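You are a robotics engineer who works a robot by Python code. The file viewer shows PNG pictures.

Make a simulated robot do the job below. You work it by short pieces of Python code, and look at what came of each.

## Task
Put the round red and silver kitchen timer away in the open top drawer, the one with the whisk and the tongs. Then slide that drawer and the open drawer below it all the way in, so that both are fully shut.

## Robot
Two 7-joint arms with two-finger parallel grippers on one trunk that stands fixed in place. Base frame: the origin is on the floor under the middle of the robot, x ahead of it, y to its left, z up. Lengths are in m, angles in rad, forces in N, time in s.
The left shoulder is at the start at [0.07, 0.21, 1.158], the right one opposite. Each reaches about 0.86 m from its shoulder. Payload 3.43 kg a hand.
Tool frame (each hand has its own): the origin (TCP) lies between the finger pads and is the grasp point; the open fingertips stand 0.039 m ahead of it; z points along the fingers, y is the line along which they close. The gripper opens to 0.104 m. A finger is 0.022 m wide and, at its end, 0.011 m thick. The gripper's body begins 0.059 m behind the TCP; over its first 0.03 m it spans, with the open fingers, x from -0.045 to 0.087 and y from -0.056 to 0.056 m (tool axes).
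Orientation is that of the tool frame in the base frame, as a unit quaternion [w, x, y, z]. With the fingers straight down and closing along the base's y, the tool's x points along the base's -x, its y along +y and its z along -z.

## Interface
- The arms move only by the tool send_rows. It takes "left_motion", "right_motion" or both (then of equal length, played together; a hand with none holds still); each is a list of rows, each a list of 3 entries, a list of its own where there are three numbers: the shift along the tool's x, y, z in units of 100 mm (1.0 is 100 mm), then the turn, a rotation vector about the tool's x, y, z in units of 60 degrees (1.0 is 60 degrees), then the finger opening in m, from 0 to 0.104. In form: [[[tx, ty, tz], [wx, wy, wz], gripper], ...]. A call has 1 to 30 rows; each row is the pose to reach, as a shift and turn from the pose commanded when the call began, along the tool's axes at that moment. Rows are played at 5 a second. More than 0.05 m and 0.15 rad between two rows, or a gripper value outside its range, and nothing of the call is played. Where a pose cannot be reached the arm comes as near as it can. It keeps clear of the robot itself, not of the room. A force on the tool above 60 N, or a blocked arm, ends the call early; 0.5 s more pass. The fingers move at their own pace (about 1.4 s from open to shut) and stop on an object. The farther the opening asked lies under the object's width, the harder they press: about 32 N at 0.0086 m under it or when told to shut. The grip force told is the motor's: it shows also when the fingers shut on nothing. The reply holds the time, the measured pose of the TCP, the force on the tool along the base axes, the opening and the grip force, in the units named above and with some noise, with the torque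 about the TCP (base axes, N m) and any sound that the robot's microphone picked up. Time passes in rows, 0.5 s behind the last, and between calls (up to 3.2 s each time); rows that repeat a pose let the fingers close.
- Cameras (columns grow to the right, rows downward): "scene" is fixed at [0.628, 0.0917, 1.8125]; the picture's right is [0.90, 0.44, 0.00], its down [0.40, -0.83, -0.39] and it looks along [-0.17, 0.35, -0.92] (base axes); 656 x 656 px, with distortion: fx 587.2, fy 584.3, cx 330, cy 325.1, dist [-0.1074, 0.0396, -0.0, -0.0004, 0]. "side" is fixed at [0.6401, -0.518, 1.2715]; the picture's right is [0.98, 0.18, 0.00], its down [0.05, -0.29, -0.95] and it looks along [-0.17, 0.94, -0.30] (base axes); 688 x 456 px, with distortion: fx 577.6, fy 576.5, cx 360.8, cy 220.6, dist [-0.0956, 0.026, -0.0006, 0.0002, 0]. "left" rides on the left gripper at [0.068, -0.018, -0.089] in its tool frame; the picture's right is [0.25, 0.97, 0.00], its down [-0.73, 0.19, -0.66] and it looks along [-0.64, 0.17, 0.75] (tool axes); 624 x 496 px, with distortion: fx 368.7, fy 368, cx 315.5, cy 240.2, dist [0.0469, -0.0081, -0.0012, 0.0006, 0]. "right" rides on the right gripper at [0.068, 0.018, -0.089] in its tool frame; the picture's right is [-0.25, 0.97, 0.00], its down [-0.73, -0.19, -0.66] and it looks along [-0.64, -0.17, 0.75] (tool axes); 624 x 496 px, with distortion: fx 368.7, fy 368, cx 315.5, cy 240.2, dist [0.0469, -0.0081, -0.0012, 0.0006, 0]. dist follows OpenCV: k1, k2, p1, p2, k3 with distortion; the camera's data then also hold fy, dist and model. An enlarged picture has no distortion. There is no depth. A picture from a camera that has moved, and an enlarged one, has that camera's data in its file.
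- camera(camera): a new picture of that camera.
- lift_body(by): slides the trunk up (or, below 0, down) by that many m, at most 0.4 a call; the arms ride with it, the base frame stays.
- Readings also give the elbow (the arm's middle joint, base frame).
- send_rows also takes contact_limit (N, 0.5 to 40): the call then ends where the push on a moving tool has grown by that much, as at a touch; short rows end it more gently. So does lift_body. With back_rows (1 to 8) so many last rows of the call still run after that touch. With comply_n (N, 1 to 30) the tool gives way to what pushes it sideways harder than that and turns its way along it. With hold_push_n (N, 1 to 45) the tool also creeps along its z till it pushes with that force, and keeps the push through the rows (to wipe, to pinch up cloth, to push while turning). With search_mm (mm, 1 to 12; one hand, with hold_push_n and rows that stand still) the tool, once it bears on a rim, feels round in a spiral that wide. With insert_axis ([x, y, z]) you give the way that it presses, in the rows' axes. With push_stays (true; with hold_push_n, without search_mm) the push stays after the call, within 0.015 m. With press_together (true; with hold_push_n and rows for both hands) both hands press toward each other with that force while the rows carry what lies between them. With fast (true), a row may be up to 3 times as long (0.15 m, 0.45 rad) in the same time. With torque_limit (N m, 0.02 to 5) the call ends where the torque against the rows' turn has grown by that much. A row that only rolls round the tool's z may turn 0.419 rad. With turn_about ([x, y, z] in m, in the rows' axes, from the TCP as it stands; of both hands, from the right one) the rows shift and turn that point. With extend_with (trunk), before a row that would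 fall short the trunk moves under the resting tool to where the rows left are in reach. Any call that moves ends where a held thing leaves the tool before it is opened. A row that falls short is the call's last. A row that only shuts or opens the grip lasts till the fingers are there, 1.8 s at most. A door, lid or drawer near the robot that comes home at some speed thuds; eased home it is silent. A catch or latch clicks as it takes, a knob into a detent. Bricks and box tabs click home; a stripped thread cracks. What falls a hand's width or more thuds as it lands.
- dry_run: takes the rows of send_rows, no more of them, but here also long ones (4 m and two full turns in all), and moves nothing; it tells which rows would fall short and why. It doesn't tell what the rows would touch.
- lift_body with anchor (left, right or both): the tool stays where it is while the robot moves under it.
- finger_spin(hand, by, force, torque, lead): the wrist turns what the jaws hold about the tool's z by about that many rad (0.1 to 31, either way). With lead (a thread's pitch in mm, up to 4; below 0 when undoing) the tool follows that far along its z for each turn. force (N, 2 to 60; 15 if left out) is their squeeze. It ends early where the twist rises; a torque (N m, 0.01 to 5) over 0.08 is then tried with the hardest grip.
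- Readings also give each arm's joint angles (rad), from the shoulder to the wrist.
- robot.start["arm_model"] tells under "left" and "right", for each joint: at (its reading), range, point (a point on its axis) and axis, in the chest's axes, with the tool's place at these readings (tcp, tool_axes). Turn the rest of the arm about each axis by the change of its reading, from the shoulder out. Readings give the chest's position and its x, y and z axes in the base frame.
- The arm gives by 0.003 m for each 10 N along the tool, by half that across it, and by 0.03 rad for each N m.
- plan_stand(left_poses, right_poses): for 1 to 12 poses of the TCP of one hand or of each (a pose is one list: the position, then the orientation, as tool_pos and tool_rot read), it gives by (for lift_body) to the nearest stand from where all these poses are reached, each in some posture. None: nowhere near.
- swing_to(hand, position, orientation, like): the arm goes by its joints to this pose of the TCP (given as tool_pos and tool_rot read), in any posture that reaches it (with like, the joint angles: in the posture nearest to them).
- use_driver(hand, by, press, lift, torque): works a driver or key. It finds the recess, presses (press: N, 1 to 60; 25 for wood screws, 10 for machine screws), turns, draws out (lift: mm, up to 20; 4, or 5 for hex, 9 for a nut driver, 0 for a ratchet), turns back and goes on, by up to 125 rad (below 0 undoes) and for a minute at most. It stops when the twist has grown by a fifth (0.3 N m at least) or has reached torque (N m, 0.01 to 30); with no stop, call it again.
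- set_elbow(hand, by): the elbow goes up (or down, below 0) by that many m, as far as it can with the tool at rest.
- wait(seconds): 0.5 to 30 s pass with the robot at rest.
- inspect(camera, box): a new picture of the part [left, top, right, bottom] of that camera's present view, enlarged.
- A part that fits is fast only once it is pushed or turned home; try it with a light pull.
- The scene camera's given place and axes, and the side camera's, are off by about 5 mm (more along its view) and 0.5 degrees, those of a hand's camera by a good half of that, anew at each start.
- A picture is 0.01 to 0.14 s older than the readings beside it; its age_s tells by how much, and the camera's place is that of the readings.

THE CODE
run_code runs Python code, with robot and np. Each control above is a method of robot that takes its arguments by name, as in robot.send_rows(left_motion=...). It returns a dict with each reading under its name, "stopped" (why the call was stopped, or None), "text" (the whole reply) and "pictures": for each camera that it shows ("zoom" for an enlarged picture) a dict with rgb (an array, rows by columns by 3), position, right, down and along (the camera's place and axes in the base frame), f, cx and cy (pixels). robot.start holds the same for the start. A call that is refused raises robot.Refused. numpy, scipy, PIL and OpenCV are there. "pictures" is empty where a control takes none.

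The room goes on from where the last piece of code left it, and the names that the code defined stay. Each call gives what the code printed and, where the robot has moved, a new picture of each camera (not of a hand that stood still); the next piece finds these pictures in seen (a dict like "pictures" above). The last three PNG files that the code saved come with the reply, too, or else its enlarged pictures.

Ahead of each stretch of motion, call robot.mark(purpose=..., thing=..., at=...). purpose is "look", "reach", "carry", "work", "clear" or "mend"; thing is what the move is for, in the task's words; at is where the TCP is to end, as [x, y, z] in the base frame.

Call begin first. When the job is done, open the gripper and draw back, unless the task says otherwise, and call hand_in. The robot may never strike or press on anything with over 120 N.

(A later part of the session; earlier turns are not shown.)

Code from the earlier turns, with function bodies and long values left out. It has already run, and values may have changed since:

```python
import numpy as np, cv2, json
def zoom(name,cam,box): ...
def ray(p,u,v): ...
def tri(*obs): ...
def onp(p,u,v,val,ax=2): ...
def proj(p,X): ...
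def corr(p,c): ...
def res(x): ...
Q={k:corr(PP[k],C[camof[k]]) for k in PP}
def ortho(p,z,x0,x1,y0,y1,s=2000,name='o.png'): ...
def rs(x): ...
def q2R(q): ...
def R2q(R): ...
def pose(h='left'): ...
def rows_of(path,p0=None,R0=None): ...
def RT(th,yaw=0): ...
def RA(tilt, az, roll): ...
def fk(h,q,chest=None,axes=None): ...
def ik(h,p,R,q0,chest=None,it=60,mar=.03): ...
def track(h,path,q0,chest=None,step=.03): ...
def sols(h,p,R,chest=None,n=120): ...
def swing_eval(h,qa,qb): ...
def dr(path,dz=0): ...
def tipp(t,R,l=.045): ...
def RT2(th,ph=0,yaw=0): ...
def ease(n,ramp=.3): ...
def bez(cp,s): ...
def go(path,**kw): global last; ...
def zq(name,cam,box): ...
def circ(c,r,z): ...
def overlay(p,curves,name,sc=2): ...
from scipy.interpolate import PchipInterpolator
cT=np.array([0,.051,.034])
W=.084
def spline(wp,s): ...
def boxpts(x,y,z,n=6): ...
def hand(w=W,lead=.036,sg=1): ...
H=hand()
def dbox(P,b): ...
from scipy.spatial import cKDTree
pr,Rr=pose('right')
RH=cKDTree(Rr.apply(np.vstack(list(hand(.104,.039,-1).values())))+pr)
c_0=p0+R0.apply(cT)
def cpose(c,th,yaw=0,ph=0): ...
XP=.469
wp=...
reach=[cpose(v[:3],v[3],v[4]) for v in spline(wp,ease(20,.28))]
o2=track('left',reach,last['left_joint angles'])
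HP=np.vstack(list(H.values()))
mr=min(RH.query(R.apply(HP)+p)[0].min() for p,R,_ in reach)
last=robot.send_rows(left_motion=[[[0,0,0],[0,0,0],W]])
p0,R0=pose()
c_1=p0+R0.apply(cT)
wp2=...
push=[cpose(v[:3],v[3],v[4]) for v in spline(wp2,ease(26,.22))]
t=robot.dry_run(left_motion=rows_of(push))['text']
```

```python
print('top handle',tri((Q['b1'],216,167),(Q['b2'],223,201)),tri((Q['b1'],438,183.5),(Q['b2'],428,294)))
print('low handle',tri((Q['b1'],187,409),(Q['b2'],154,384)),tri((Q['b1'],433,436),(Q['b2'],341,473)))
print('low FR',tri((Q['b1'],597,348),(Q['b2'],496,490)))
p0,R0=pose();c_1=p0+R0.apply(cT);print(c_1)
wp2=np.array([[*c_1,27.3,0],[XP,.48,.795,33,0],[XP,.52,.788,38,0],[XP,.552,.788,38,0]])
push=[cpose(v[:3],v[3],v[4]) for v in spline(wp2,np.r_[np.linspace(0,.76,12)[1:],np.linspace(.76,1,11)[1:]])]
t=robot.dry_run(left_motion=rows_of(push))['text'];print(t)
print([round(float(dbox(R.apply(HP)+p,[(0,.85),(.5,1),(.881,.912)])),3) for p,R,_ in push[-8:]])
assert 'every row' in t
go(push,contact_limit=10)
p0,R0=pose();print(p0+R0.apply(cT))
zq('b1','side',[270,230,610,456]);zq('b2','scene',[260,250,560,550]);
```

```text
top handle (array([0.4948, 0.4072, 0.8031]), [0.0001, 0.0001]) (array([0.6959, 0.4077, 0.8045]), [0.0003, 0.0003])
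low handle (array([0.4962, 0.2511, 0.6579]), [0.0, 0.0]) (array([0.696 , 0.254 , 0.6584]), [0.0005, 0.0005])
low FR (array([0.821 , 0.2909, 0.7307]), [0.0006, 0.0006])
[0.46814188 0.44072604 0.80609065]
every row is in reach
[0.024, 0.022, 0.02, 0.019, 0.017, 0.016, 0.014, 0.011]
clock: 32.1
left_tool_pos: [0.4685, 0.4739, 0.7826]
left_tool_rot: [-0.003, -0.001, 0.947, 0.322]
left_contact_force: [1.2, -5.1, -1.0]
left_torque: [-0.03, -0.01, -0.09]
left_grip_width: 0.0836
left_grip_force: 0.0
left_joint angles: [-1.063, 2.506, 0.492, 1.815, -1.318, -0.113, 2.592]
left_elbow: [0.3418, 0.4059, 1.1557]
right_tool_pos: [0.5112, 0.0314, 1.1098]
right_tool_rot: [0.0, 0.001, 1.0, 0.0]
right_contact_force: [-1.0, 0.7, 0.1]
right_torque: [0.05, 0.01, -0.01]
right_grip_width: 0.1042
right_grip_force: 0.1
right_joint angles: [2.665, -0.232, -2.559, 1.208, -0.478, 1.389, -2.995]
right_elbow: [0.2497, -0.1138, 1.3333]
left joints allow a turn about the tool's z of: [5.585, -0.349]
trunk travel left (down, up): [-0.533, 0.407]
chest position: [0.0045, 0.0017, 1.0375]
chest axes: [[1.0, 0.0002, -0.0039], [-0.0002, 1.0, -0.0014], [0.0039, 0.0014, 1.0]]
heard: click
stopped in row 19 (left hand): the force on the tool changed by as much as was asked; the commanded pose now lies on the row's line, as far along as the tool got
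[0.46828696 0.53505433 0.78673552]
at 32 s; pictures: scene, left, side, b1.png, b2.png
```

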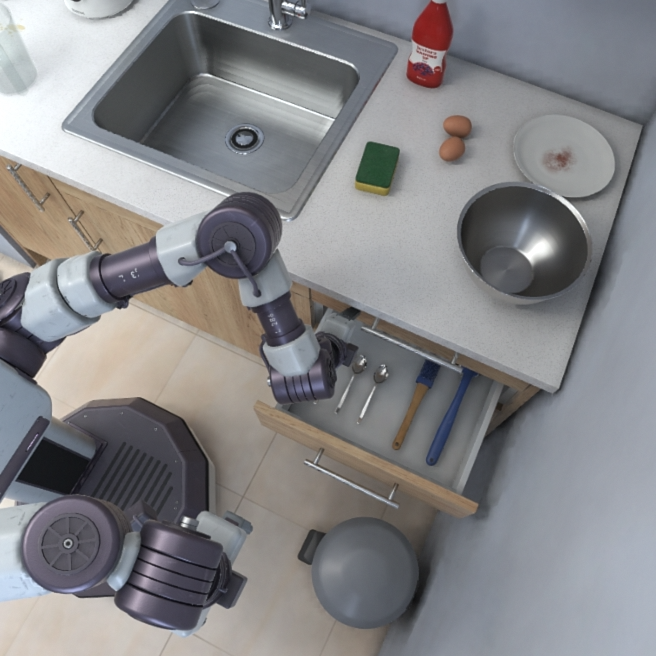

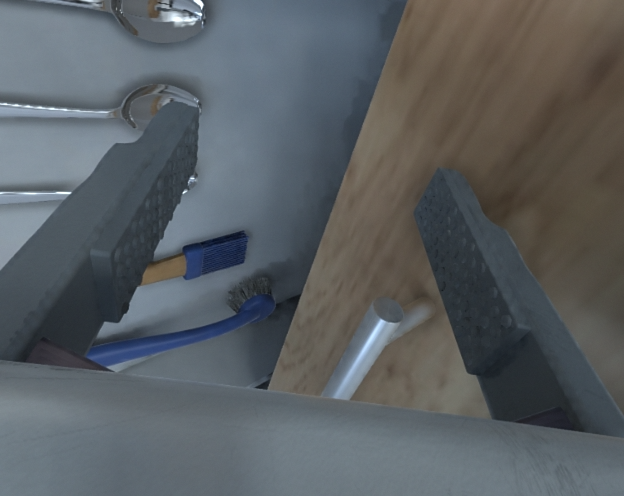

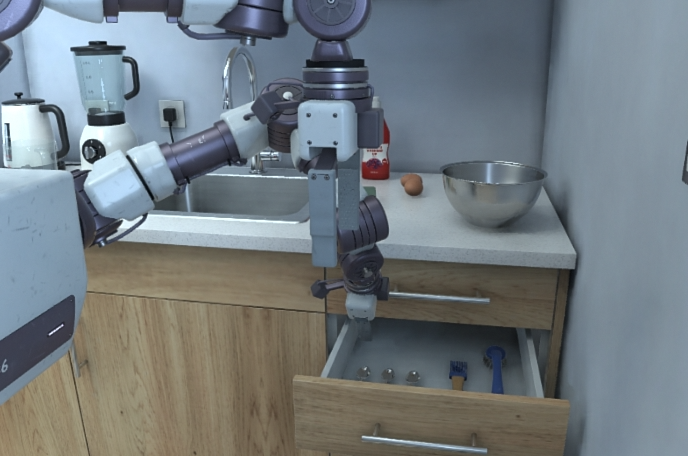

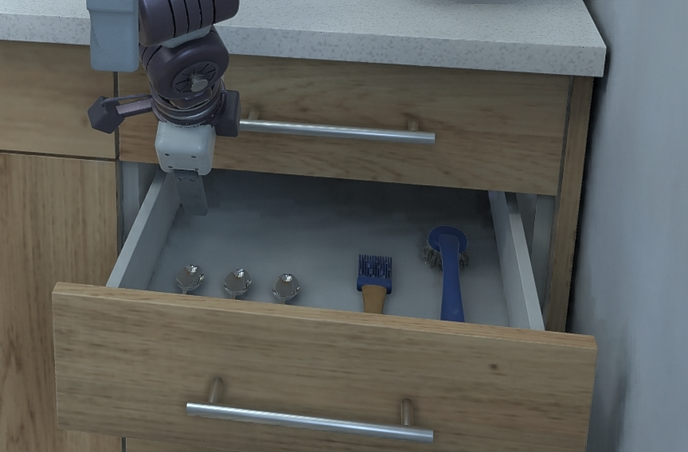

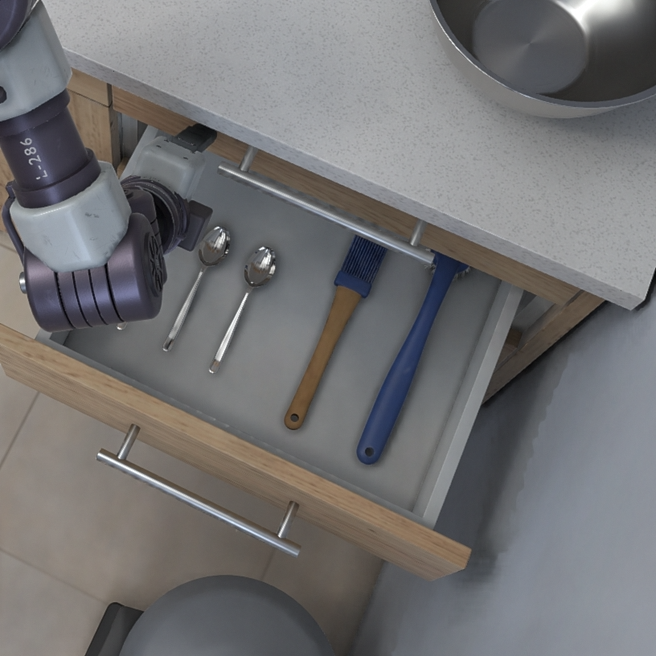

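```python
print('top handle',tri((Q['b1'],435,138),(Q['b2'],433,258)))
p0,R0=pose();c_1=p0+R0.apply(cT)
wp=np.array([[*c_1,37.6,0],[XP,.50,.79,34,0],[XP,.42,.798,21,-1],[XP,.34,.80,7,-3],[XP,.268,.80,-3,-4]])
back=[cpose(v[:3],v[3],v[4]) for v in spline(wp,ease(12,.3))]
t=robot.dry_run(left_motion=rows_of(back))['text'];print(t)
print([round(float(dbox(R.apply(HP)+p,[(.371,.823),(.29,.309),(.59,.732)])),3) for p,R,_ in back])
p,R,_=back[-1];d=dbox(R.apply(HP)+p-[0,0,.13],[(.371,.823),(.29,.309),(.59,.732)]);d2=dbox(R.apply(HP)+p-[0,0,.13],[(.495,.7),(.244,.258),(.652,.665)]);print(d,d2)
assert 'every row' in t and d>.006 and d2>.008
robot.mark(purpose='reach',thing='open drawer below',at=(p-[0,0,.13]).round(3).tolist())
go(back)
p0,R0=pose();print(p0+R0.apply(cT))
assert not last['stopped'] and np.linalg.norm(p0-p)<.005
last=robot.lift_body(by=-.13);print(last['text'])
zq('b1','side',[270,230,610,456]);zq('b2','scene',[220,250,560,590]);
```

```text
top handle (array([0.6956, 0.505 , 0.8042]), [0.0, 0.0])
every row is in reach
[0.102, 0.095, 0.08, 0.058, 0.037, 0.033, 0.047, 0.068, 0.066, 0.066, 0.068, 0.069]
0.010906107344191677 0.016042967621603517
clock: 34.9
left_tool_pos: [0.4642, 0.2202, 0.834]
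left_tool_rot: [0.001, 0.036, 0.999, -0.021]
left_contact_force: [0.4, -1.3, 0.2]
left_torque: [-0.01, 0.01, 0.0]
left_grip_width: 0.0839
left_grip_force: 0.0
left_joint angles: [-0.967, 2.505, 0.904, 2.028, -1.073, 0.312, 2.813]
left_elbow: [0.3263, 0.4019, 1.1908]
right_tool_pos: [0.5114, 0.032, 1.1097]
right_tool_rot: [0.0, 0.001, 1.0, 0.0]
right_contact_force: [0.4, -0.6, 0.9]
right_torque: [-0.01, 0.02, -0.02]
right_grip_width: 0.1042
right_grip_force: 0.0
right_joint angles: [2.663, -0.234, -2.559, 1.206, -0.478, 1.389, -2.995]
right_elbow: [0.2499, -0.1127, 1.328]
left joints allow a turn about the tool's z of: [5.76, -0.175]
trunk travel left (down, up): [-0.533, 0.407]
chest position: [0.0044, 0.0016, 1.0379]
chest axes: [[1.0, 0.0, -0.0039], [0.0, 1.0, -0.0014], [0.0039, 0.0014, 1.0]]
[0.46788796 0.26959339 0.79789332]
clock: 37.1
left_tool_pos: [0.465, 0.2214, 0.7049]
left_tool_rot: [0.002, 0.036, 0.999, -0.021]
left_contact_force: [-0.4, 0.2, 0.2]
left_torque: [-0.02, -0.01, 0.0]
left_grip_width: 0.0839
left_grip_force: 0.0
left_joint angles: [-0.972, 2.499, 0.918, 2.025, -1.086, 0.312, 2.806]
left_elbow: [0.3292, 0.4051, 1.0619]
right_tool_pos: [0.5111, 0.0324, 0.9794]
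right_tool_rot: [0.0, 0.001, 1.0, 0.0]
right_contact_force: [0.8, -1.0, -0.6]
right_torque: [0.03, 0.0, 0.02]
right_grip_width: 0.1042
right_grip_force: 0.0
right_joint angles: [2.662, -0.234, -2.559, 1.203, -0.482, 1.391, -2.998]
right_elbow: [0.2511, -0.1126, 1.2009]
trunk travel left (down, up): [-0.403, 0.537]
chest position: [0.0028, 0.001, 0.9079]
chest axes: [[1.0, 0.0, -0.0037], [0.0, 1.0, -0.0013], [0.0037, 0.0013, 1.0]]
at 37 s; pictures: scene, right, left, side, b1.png, b2.png
```

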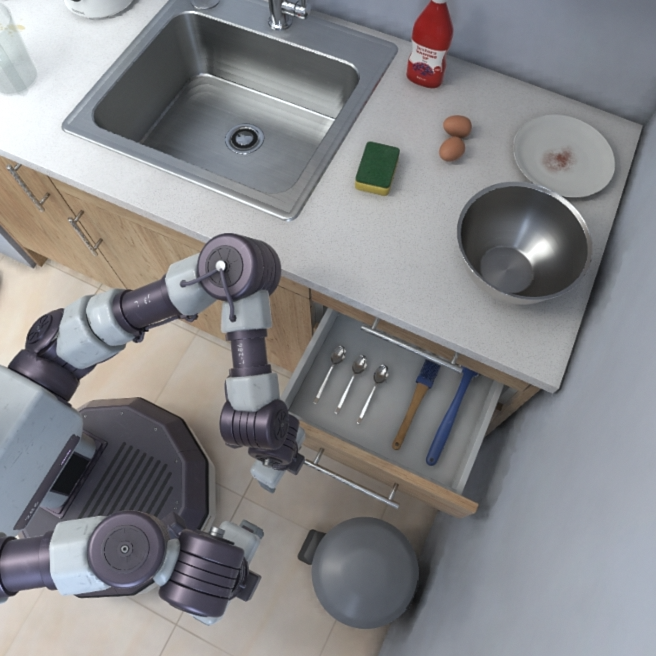

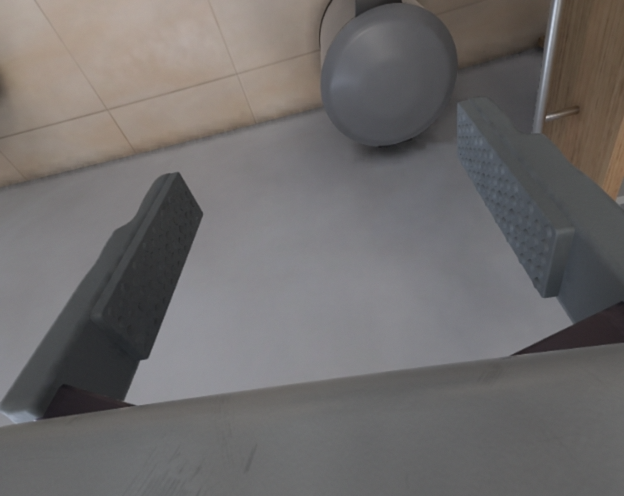

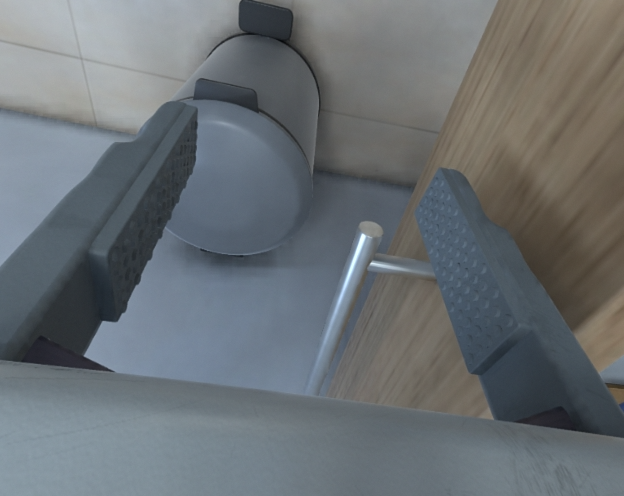

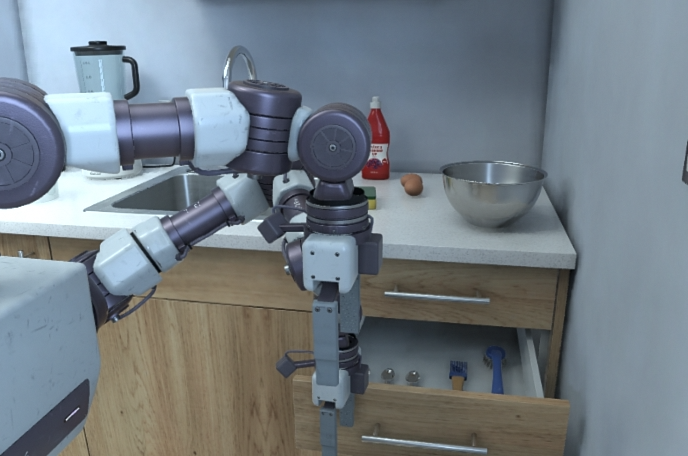

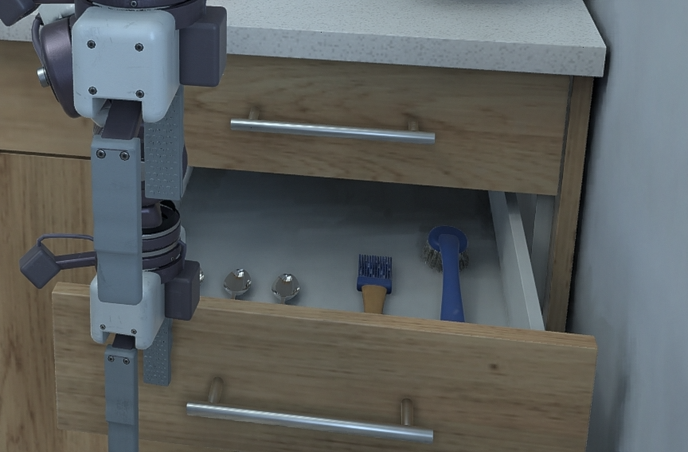

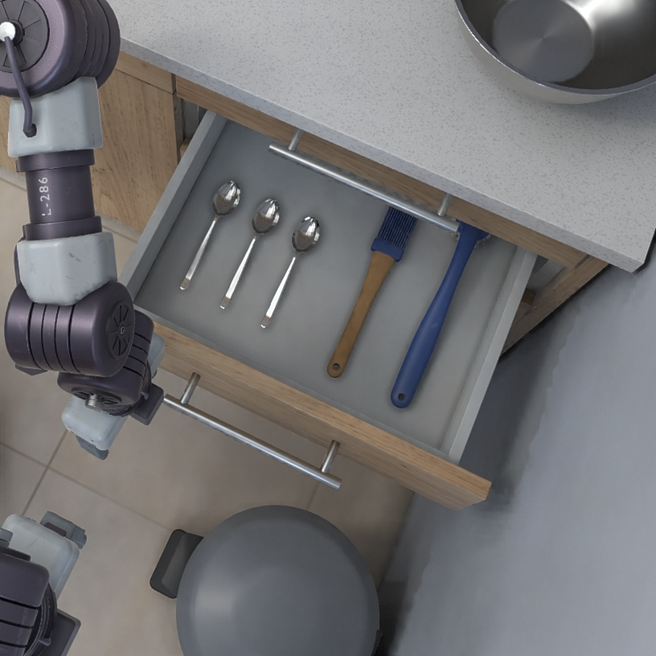

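```python
p0,R0=pose();c_1=p0+R0.apply(cT);print(c_1)
wp=np.array([[*c_1,-2.5,-4],[XP,.29,.669,2,-3.5],[XP,.38,.669,16,-1.5],[XP,.495,.669,30,0]])
pa=[cpose(v[:3],v[3],v[4]) for v in spline(wp,ease(20,.3))]
pb=[cpose([XP,y,.669],30) for y in np.r_[.5,.506,.512,.518,.524,np.arange(.527,.549,.003)]]
t=robot.dry_run(left_motion=rows_of(pa+pb[::2]))['text'];print(t)
o2=track('left',pa+pb,last['left_joint angles']);print(fk('left',o2[-1][0])[2].round(3))
p,R,_=pb[-1];print(dbox(R.apply(HP)+p,[(0,.85),(.5,1),(.881,.912)]),dbox(R.apply(HP)+p,[(.495,.7),(.497,.54),(.797,.811)]))
assert 'every row' in t
robot.mark(purpose='work',thing='open drawer below',at=cpose([XP,.536,.669],30)[0].round(3).tolist())
go(pa)
assert not last['stopped'] and abs(last['left_contact_force'][1])<12
go(pb,contact_limit=10)
p0,R0=pose();print(p0+R0.apply(cT))
zq('b1','side',[270,230,610,456]);zq('b2','scene',[260,250,560,550]);
```

```text
[0.46875804 0.27079094 0.6687972 ]
every row is in reach
[[0.07  0.138 0.908]
 [0.07  0.208 0.908]
 [0.134 0.281 0.952]
 [0.307 0.44  1.038]
 [0.471 0.351 0.912]
 [0.469 0.387 0.846]
 [0.469 0.415 0.798]]
0.05543224276819885 0.014894126397337358
clock: 41.3
left_tool_pos: [0.4682, 0.431, 0.6717]
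left_tool_rot: [0.0, 0.002, 0.966, 0.257]
left_contact_force: [0.6, -3.2, 0.5]
left_torque: [-0.02, 0.03, 0.02]
left_grip_width: 0.0836
left_grip_force: 0.1
left_joint angles: [-0.977, 2.496, 0.548, 1.881, -1.293, 0.002, 2.597]
left_elbow: [0.3284, 0.4088, 1.0513]
right_tool_pos: [0.5118, 0.0321, 0.9795]
right_tool_rot: [0.0, 0.001, 1.0, 0.0]
right_contact_force: [-0.2, -0.5, -0.4]
right_torque: [-0.01, 0.01, -0.01]
right_grip_width: 0.1042
right_grip_force: 0.0
right_joint angles: [2.662, -0.234, -2.56, 1.199, -0.482, 1.395, -2.998]
right_elbow: [0.2505, -0.112, 1.2009]
left joints allow a turn about the tool's z of: [5.585, -0.349]
trunk travel left (down, up): [-0.403, 0.537]
chest position: [0.0036, 0.0015, 0.9069]
chest axes: [[1.0, -0.0001, -0.0039], [0.0001, 1.0, -0.0015], [0.0039, 0.0015, 1.0]]
clock: 44.4
left_tool_pos: [0.4695, 0.4739, 0.6733]
left_tool_rot: [-0.001, -0.001, 0.966, 0.257]
left_contact_force: [-1.4, -5.1, 0.1]
left_torque: [-0.08, 0.03, 0.09]
left_grip_width: 0.0831
left_grip_force: 0.0
left_joint angles: [-0.949, 2.424, 0.487, 1.813, -1.269, -0.021, 2.468]
left_elbow: [0.3081, 0.4317, 1.0456]
right_tool_pos: [0.5116, 0.0323, 0.9796]
right_tool_rot: [0.0, 0.001, 1.0, 0.001]
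right_contact_force: [-0.5, -0.1, 0.0]
right_torque: [0.01, -0.01, 0.0]
right_grip_width: 0.1042
right_grip_force: 0.1
right_joint angles: [2.662, -0.236, -2.56, 1.199, -0.482, 1.395, -2.998]
right_elbow: [0.2505, -0.112, 1.2009]
left joints allow a turn about the tool's z of: [5.411, -0.524]
trunk travel left (down, up): [-0.402, 0.538]
chest position: [0.0034, 0.0015, 0.9069]
chest axes: [[1.0, 0.0002, -0.0037], [-0.0002, 1.0, -0.0014], [0.0037, 0.0014, 1.0]]
heard: click
stopped in row 12 (left hand): the force on the tool changed by as much as was asked; the commanded pose now lies on the row's line, as far along as the tool got
[0.46934439 0.5350527  0.66913789]
at 44 s; pictures: scene, left, side, b1.png, b2.png
```

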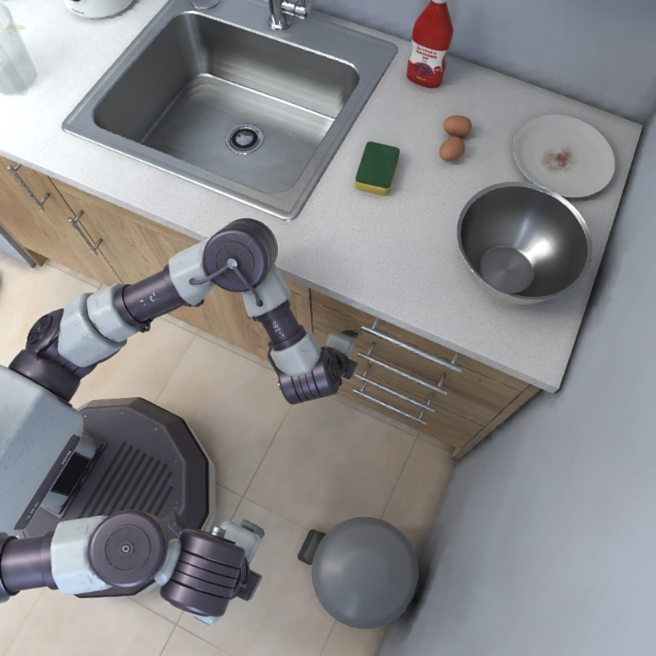

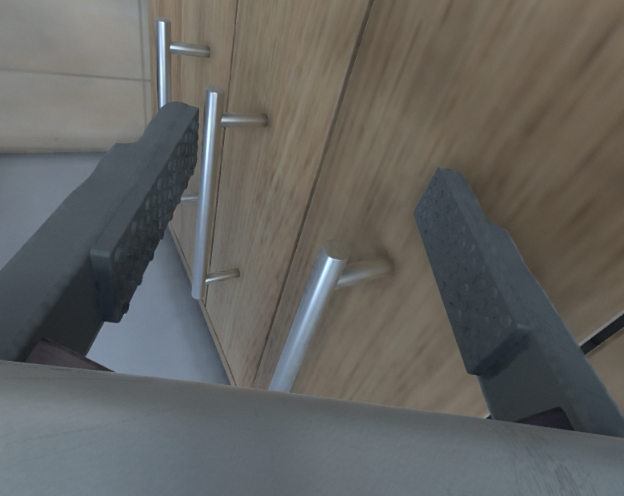

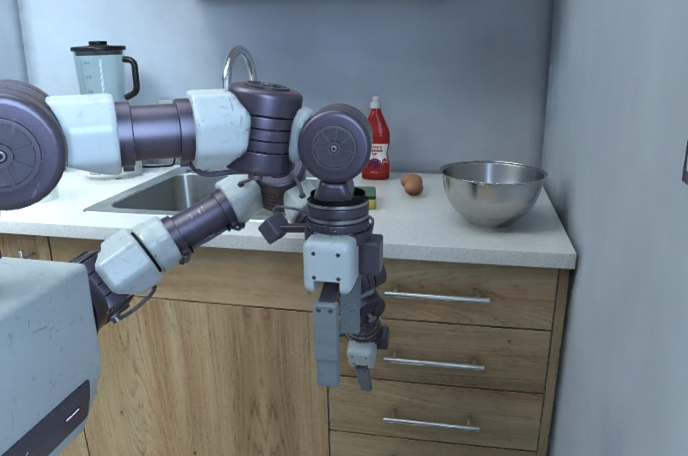

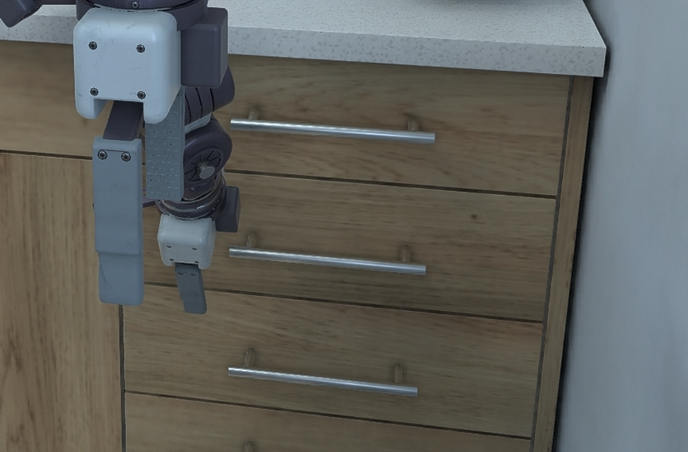

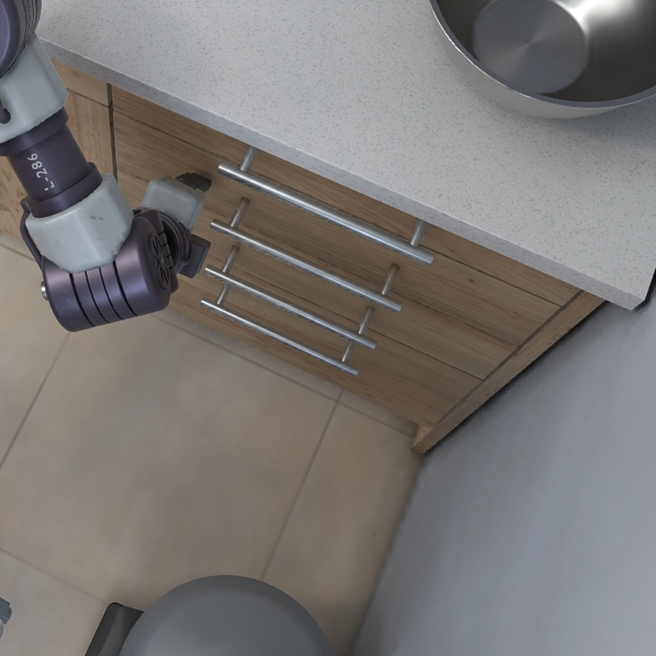

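```python
p0,R0=pose();c_1=p0+R0.apply(cT)
wp=np.array([[*c_1,29.8,0],[XP,.47,.675,22,0],[XP,.37,.71,4,0]])
s=ease(9,.35)
out=[cpose(v[:3],v[3],v[4])[:2]+(W if k<.15 else .104,) for v,k in zip(spline(wp,s),s)]
t=robot.dry_run(left_motion=rows_of(out))['text'];print(t)
assert 'every row' in t
robot.mark(purpose='clear',thing='open drawer below',at=out[-1][0].round(3).tolist())
go(out)
zq('b1','side',[270,230,610,456]);zq('b2','scene',[260,250,560,550]);zq('b3','scene',[400,330,560,490])
for a,b in(((435,138),(433,258)),((426,270),(401,307)),((417,391),(375,345))):print(tri((Q['b1'],*a),(Q['b2'],*b)))
```

```text
every row is in reach
clock: 46.5
left_tool_pos: [0.4689, 0.3197, 0.7398]
left_tool_rot: [0.0, 0.0, 0.999, 0.036]
left_contact_force: [0.1, 0.1, 0.2]
left_torque: [-0.01, -0.02, 0.02]
left_grip_width: 0.1038
left_grip_force: 0.1
left_joint angles: [-0.798, 2.423, 0.733, 1.943, -1.187, 0.382, 2.625]
left_elbow: [0.2877, 0.4293, 1.0868]
right_tool_pos: [0.512, 0.032, 0.9795]
right_tool_rot: [0.0, 0.001, 1.0, 0.0]
right_contact_force: [-0.3, -0.2, 0.7]
right_torque: [-0.02, 0.0, -0.03]
right_grip_width: 0.1042
right_grip_force: 0.1
right_joint angles: [2.662, -0.234, -2.562, 1.197, -0.48, 1.395, -2.998]
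right_elbow: [0.2505, -0.112, 1.2009]
left joints allow a turn about the tool's z of: [5.585, -0.349]
trunk travel left (down, up): [-0.402, 0.538]
chest position: [0.0034, 0.0016, 0.9069]
chest axes: [[1.0, 0.0, -0.0038], [0.0, 1.0, -0.0017], [0.0038, 0.0017, 1.0]]
(array([0.6956, 0.505 , 0.8042]), [0.0, 0.0])
(array([0.6955, 0.5043, 0.6583]), [0.0002, 0.0002])
(array([0.6946, 0.5041, 0.5137]), [0.0005, 0.0005])
at 47 s; pictures: scene, left, side, b1.png, b2.png, b3.png
```

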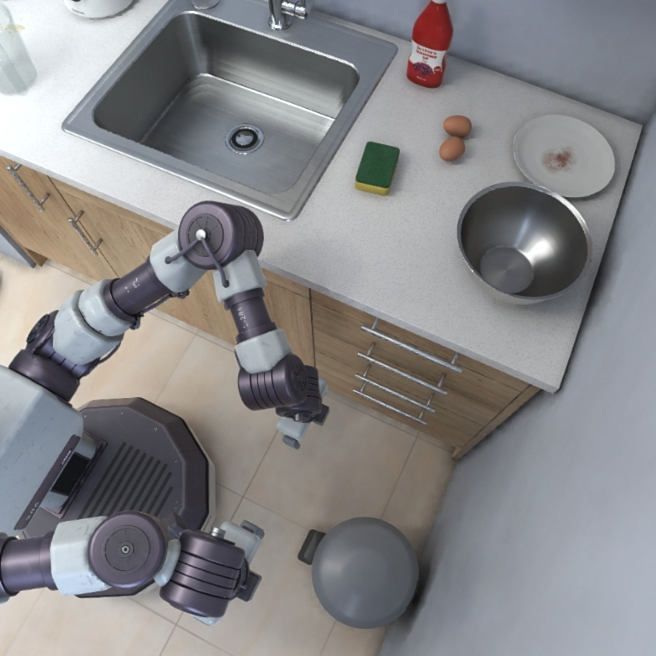

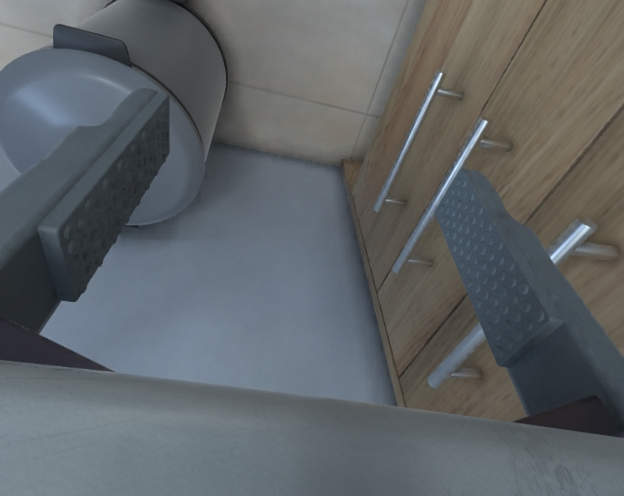

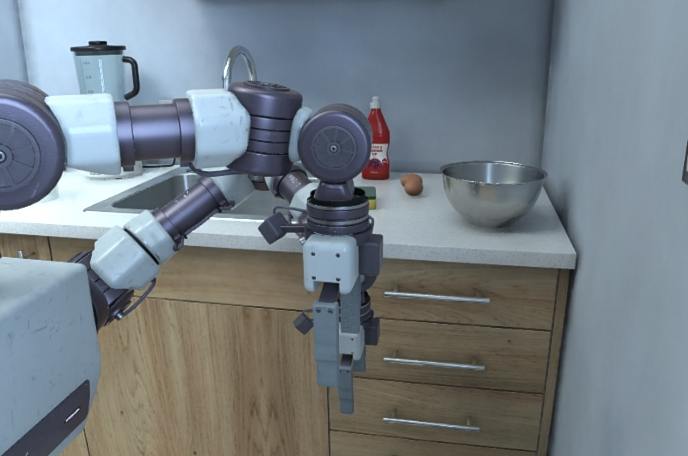

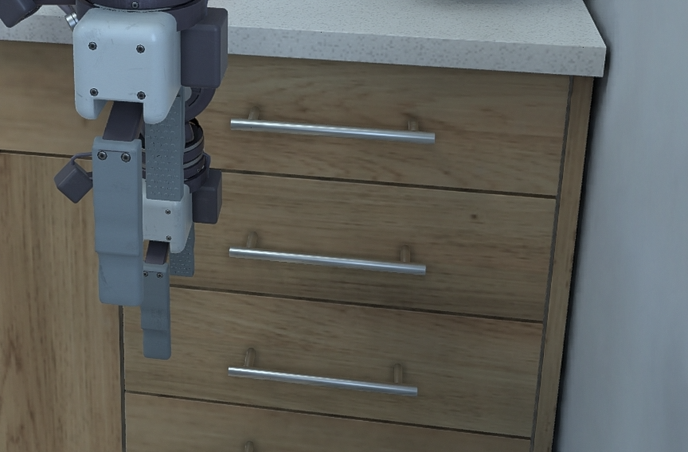

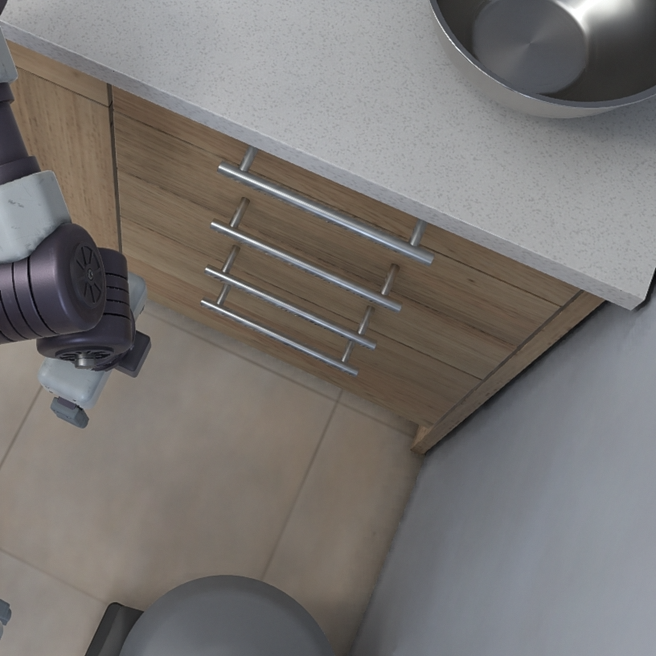

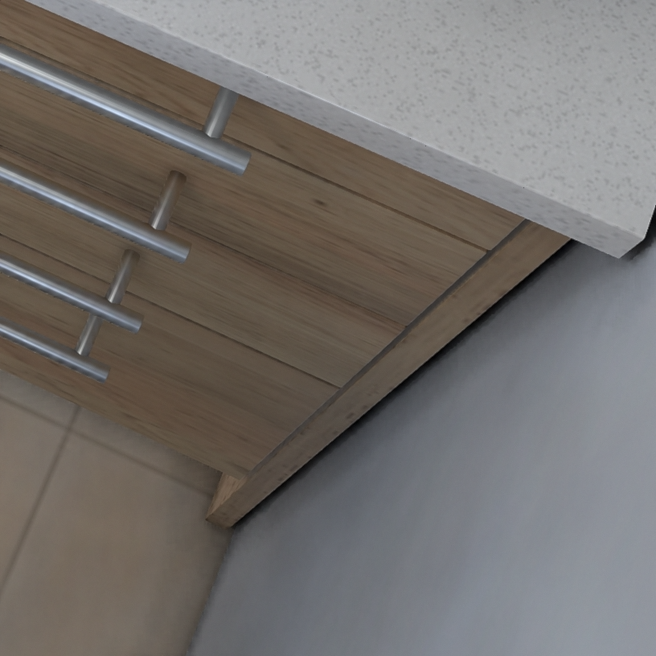

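Request:
hand_in()

```text
Handed in.
```

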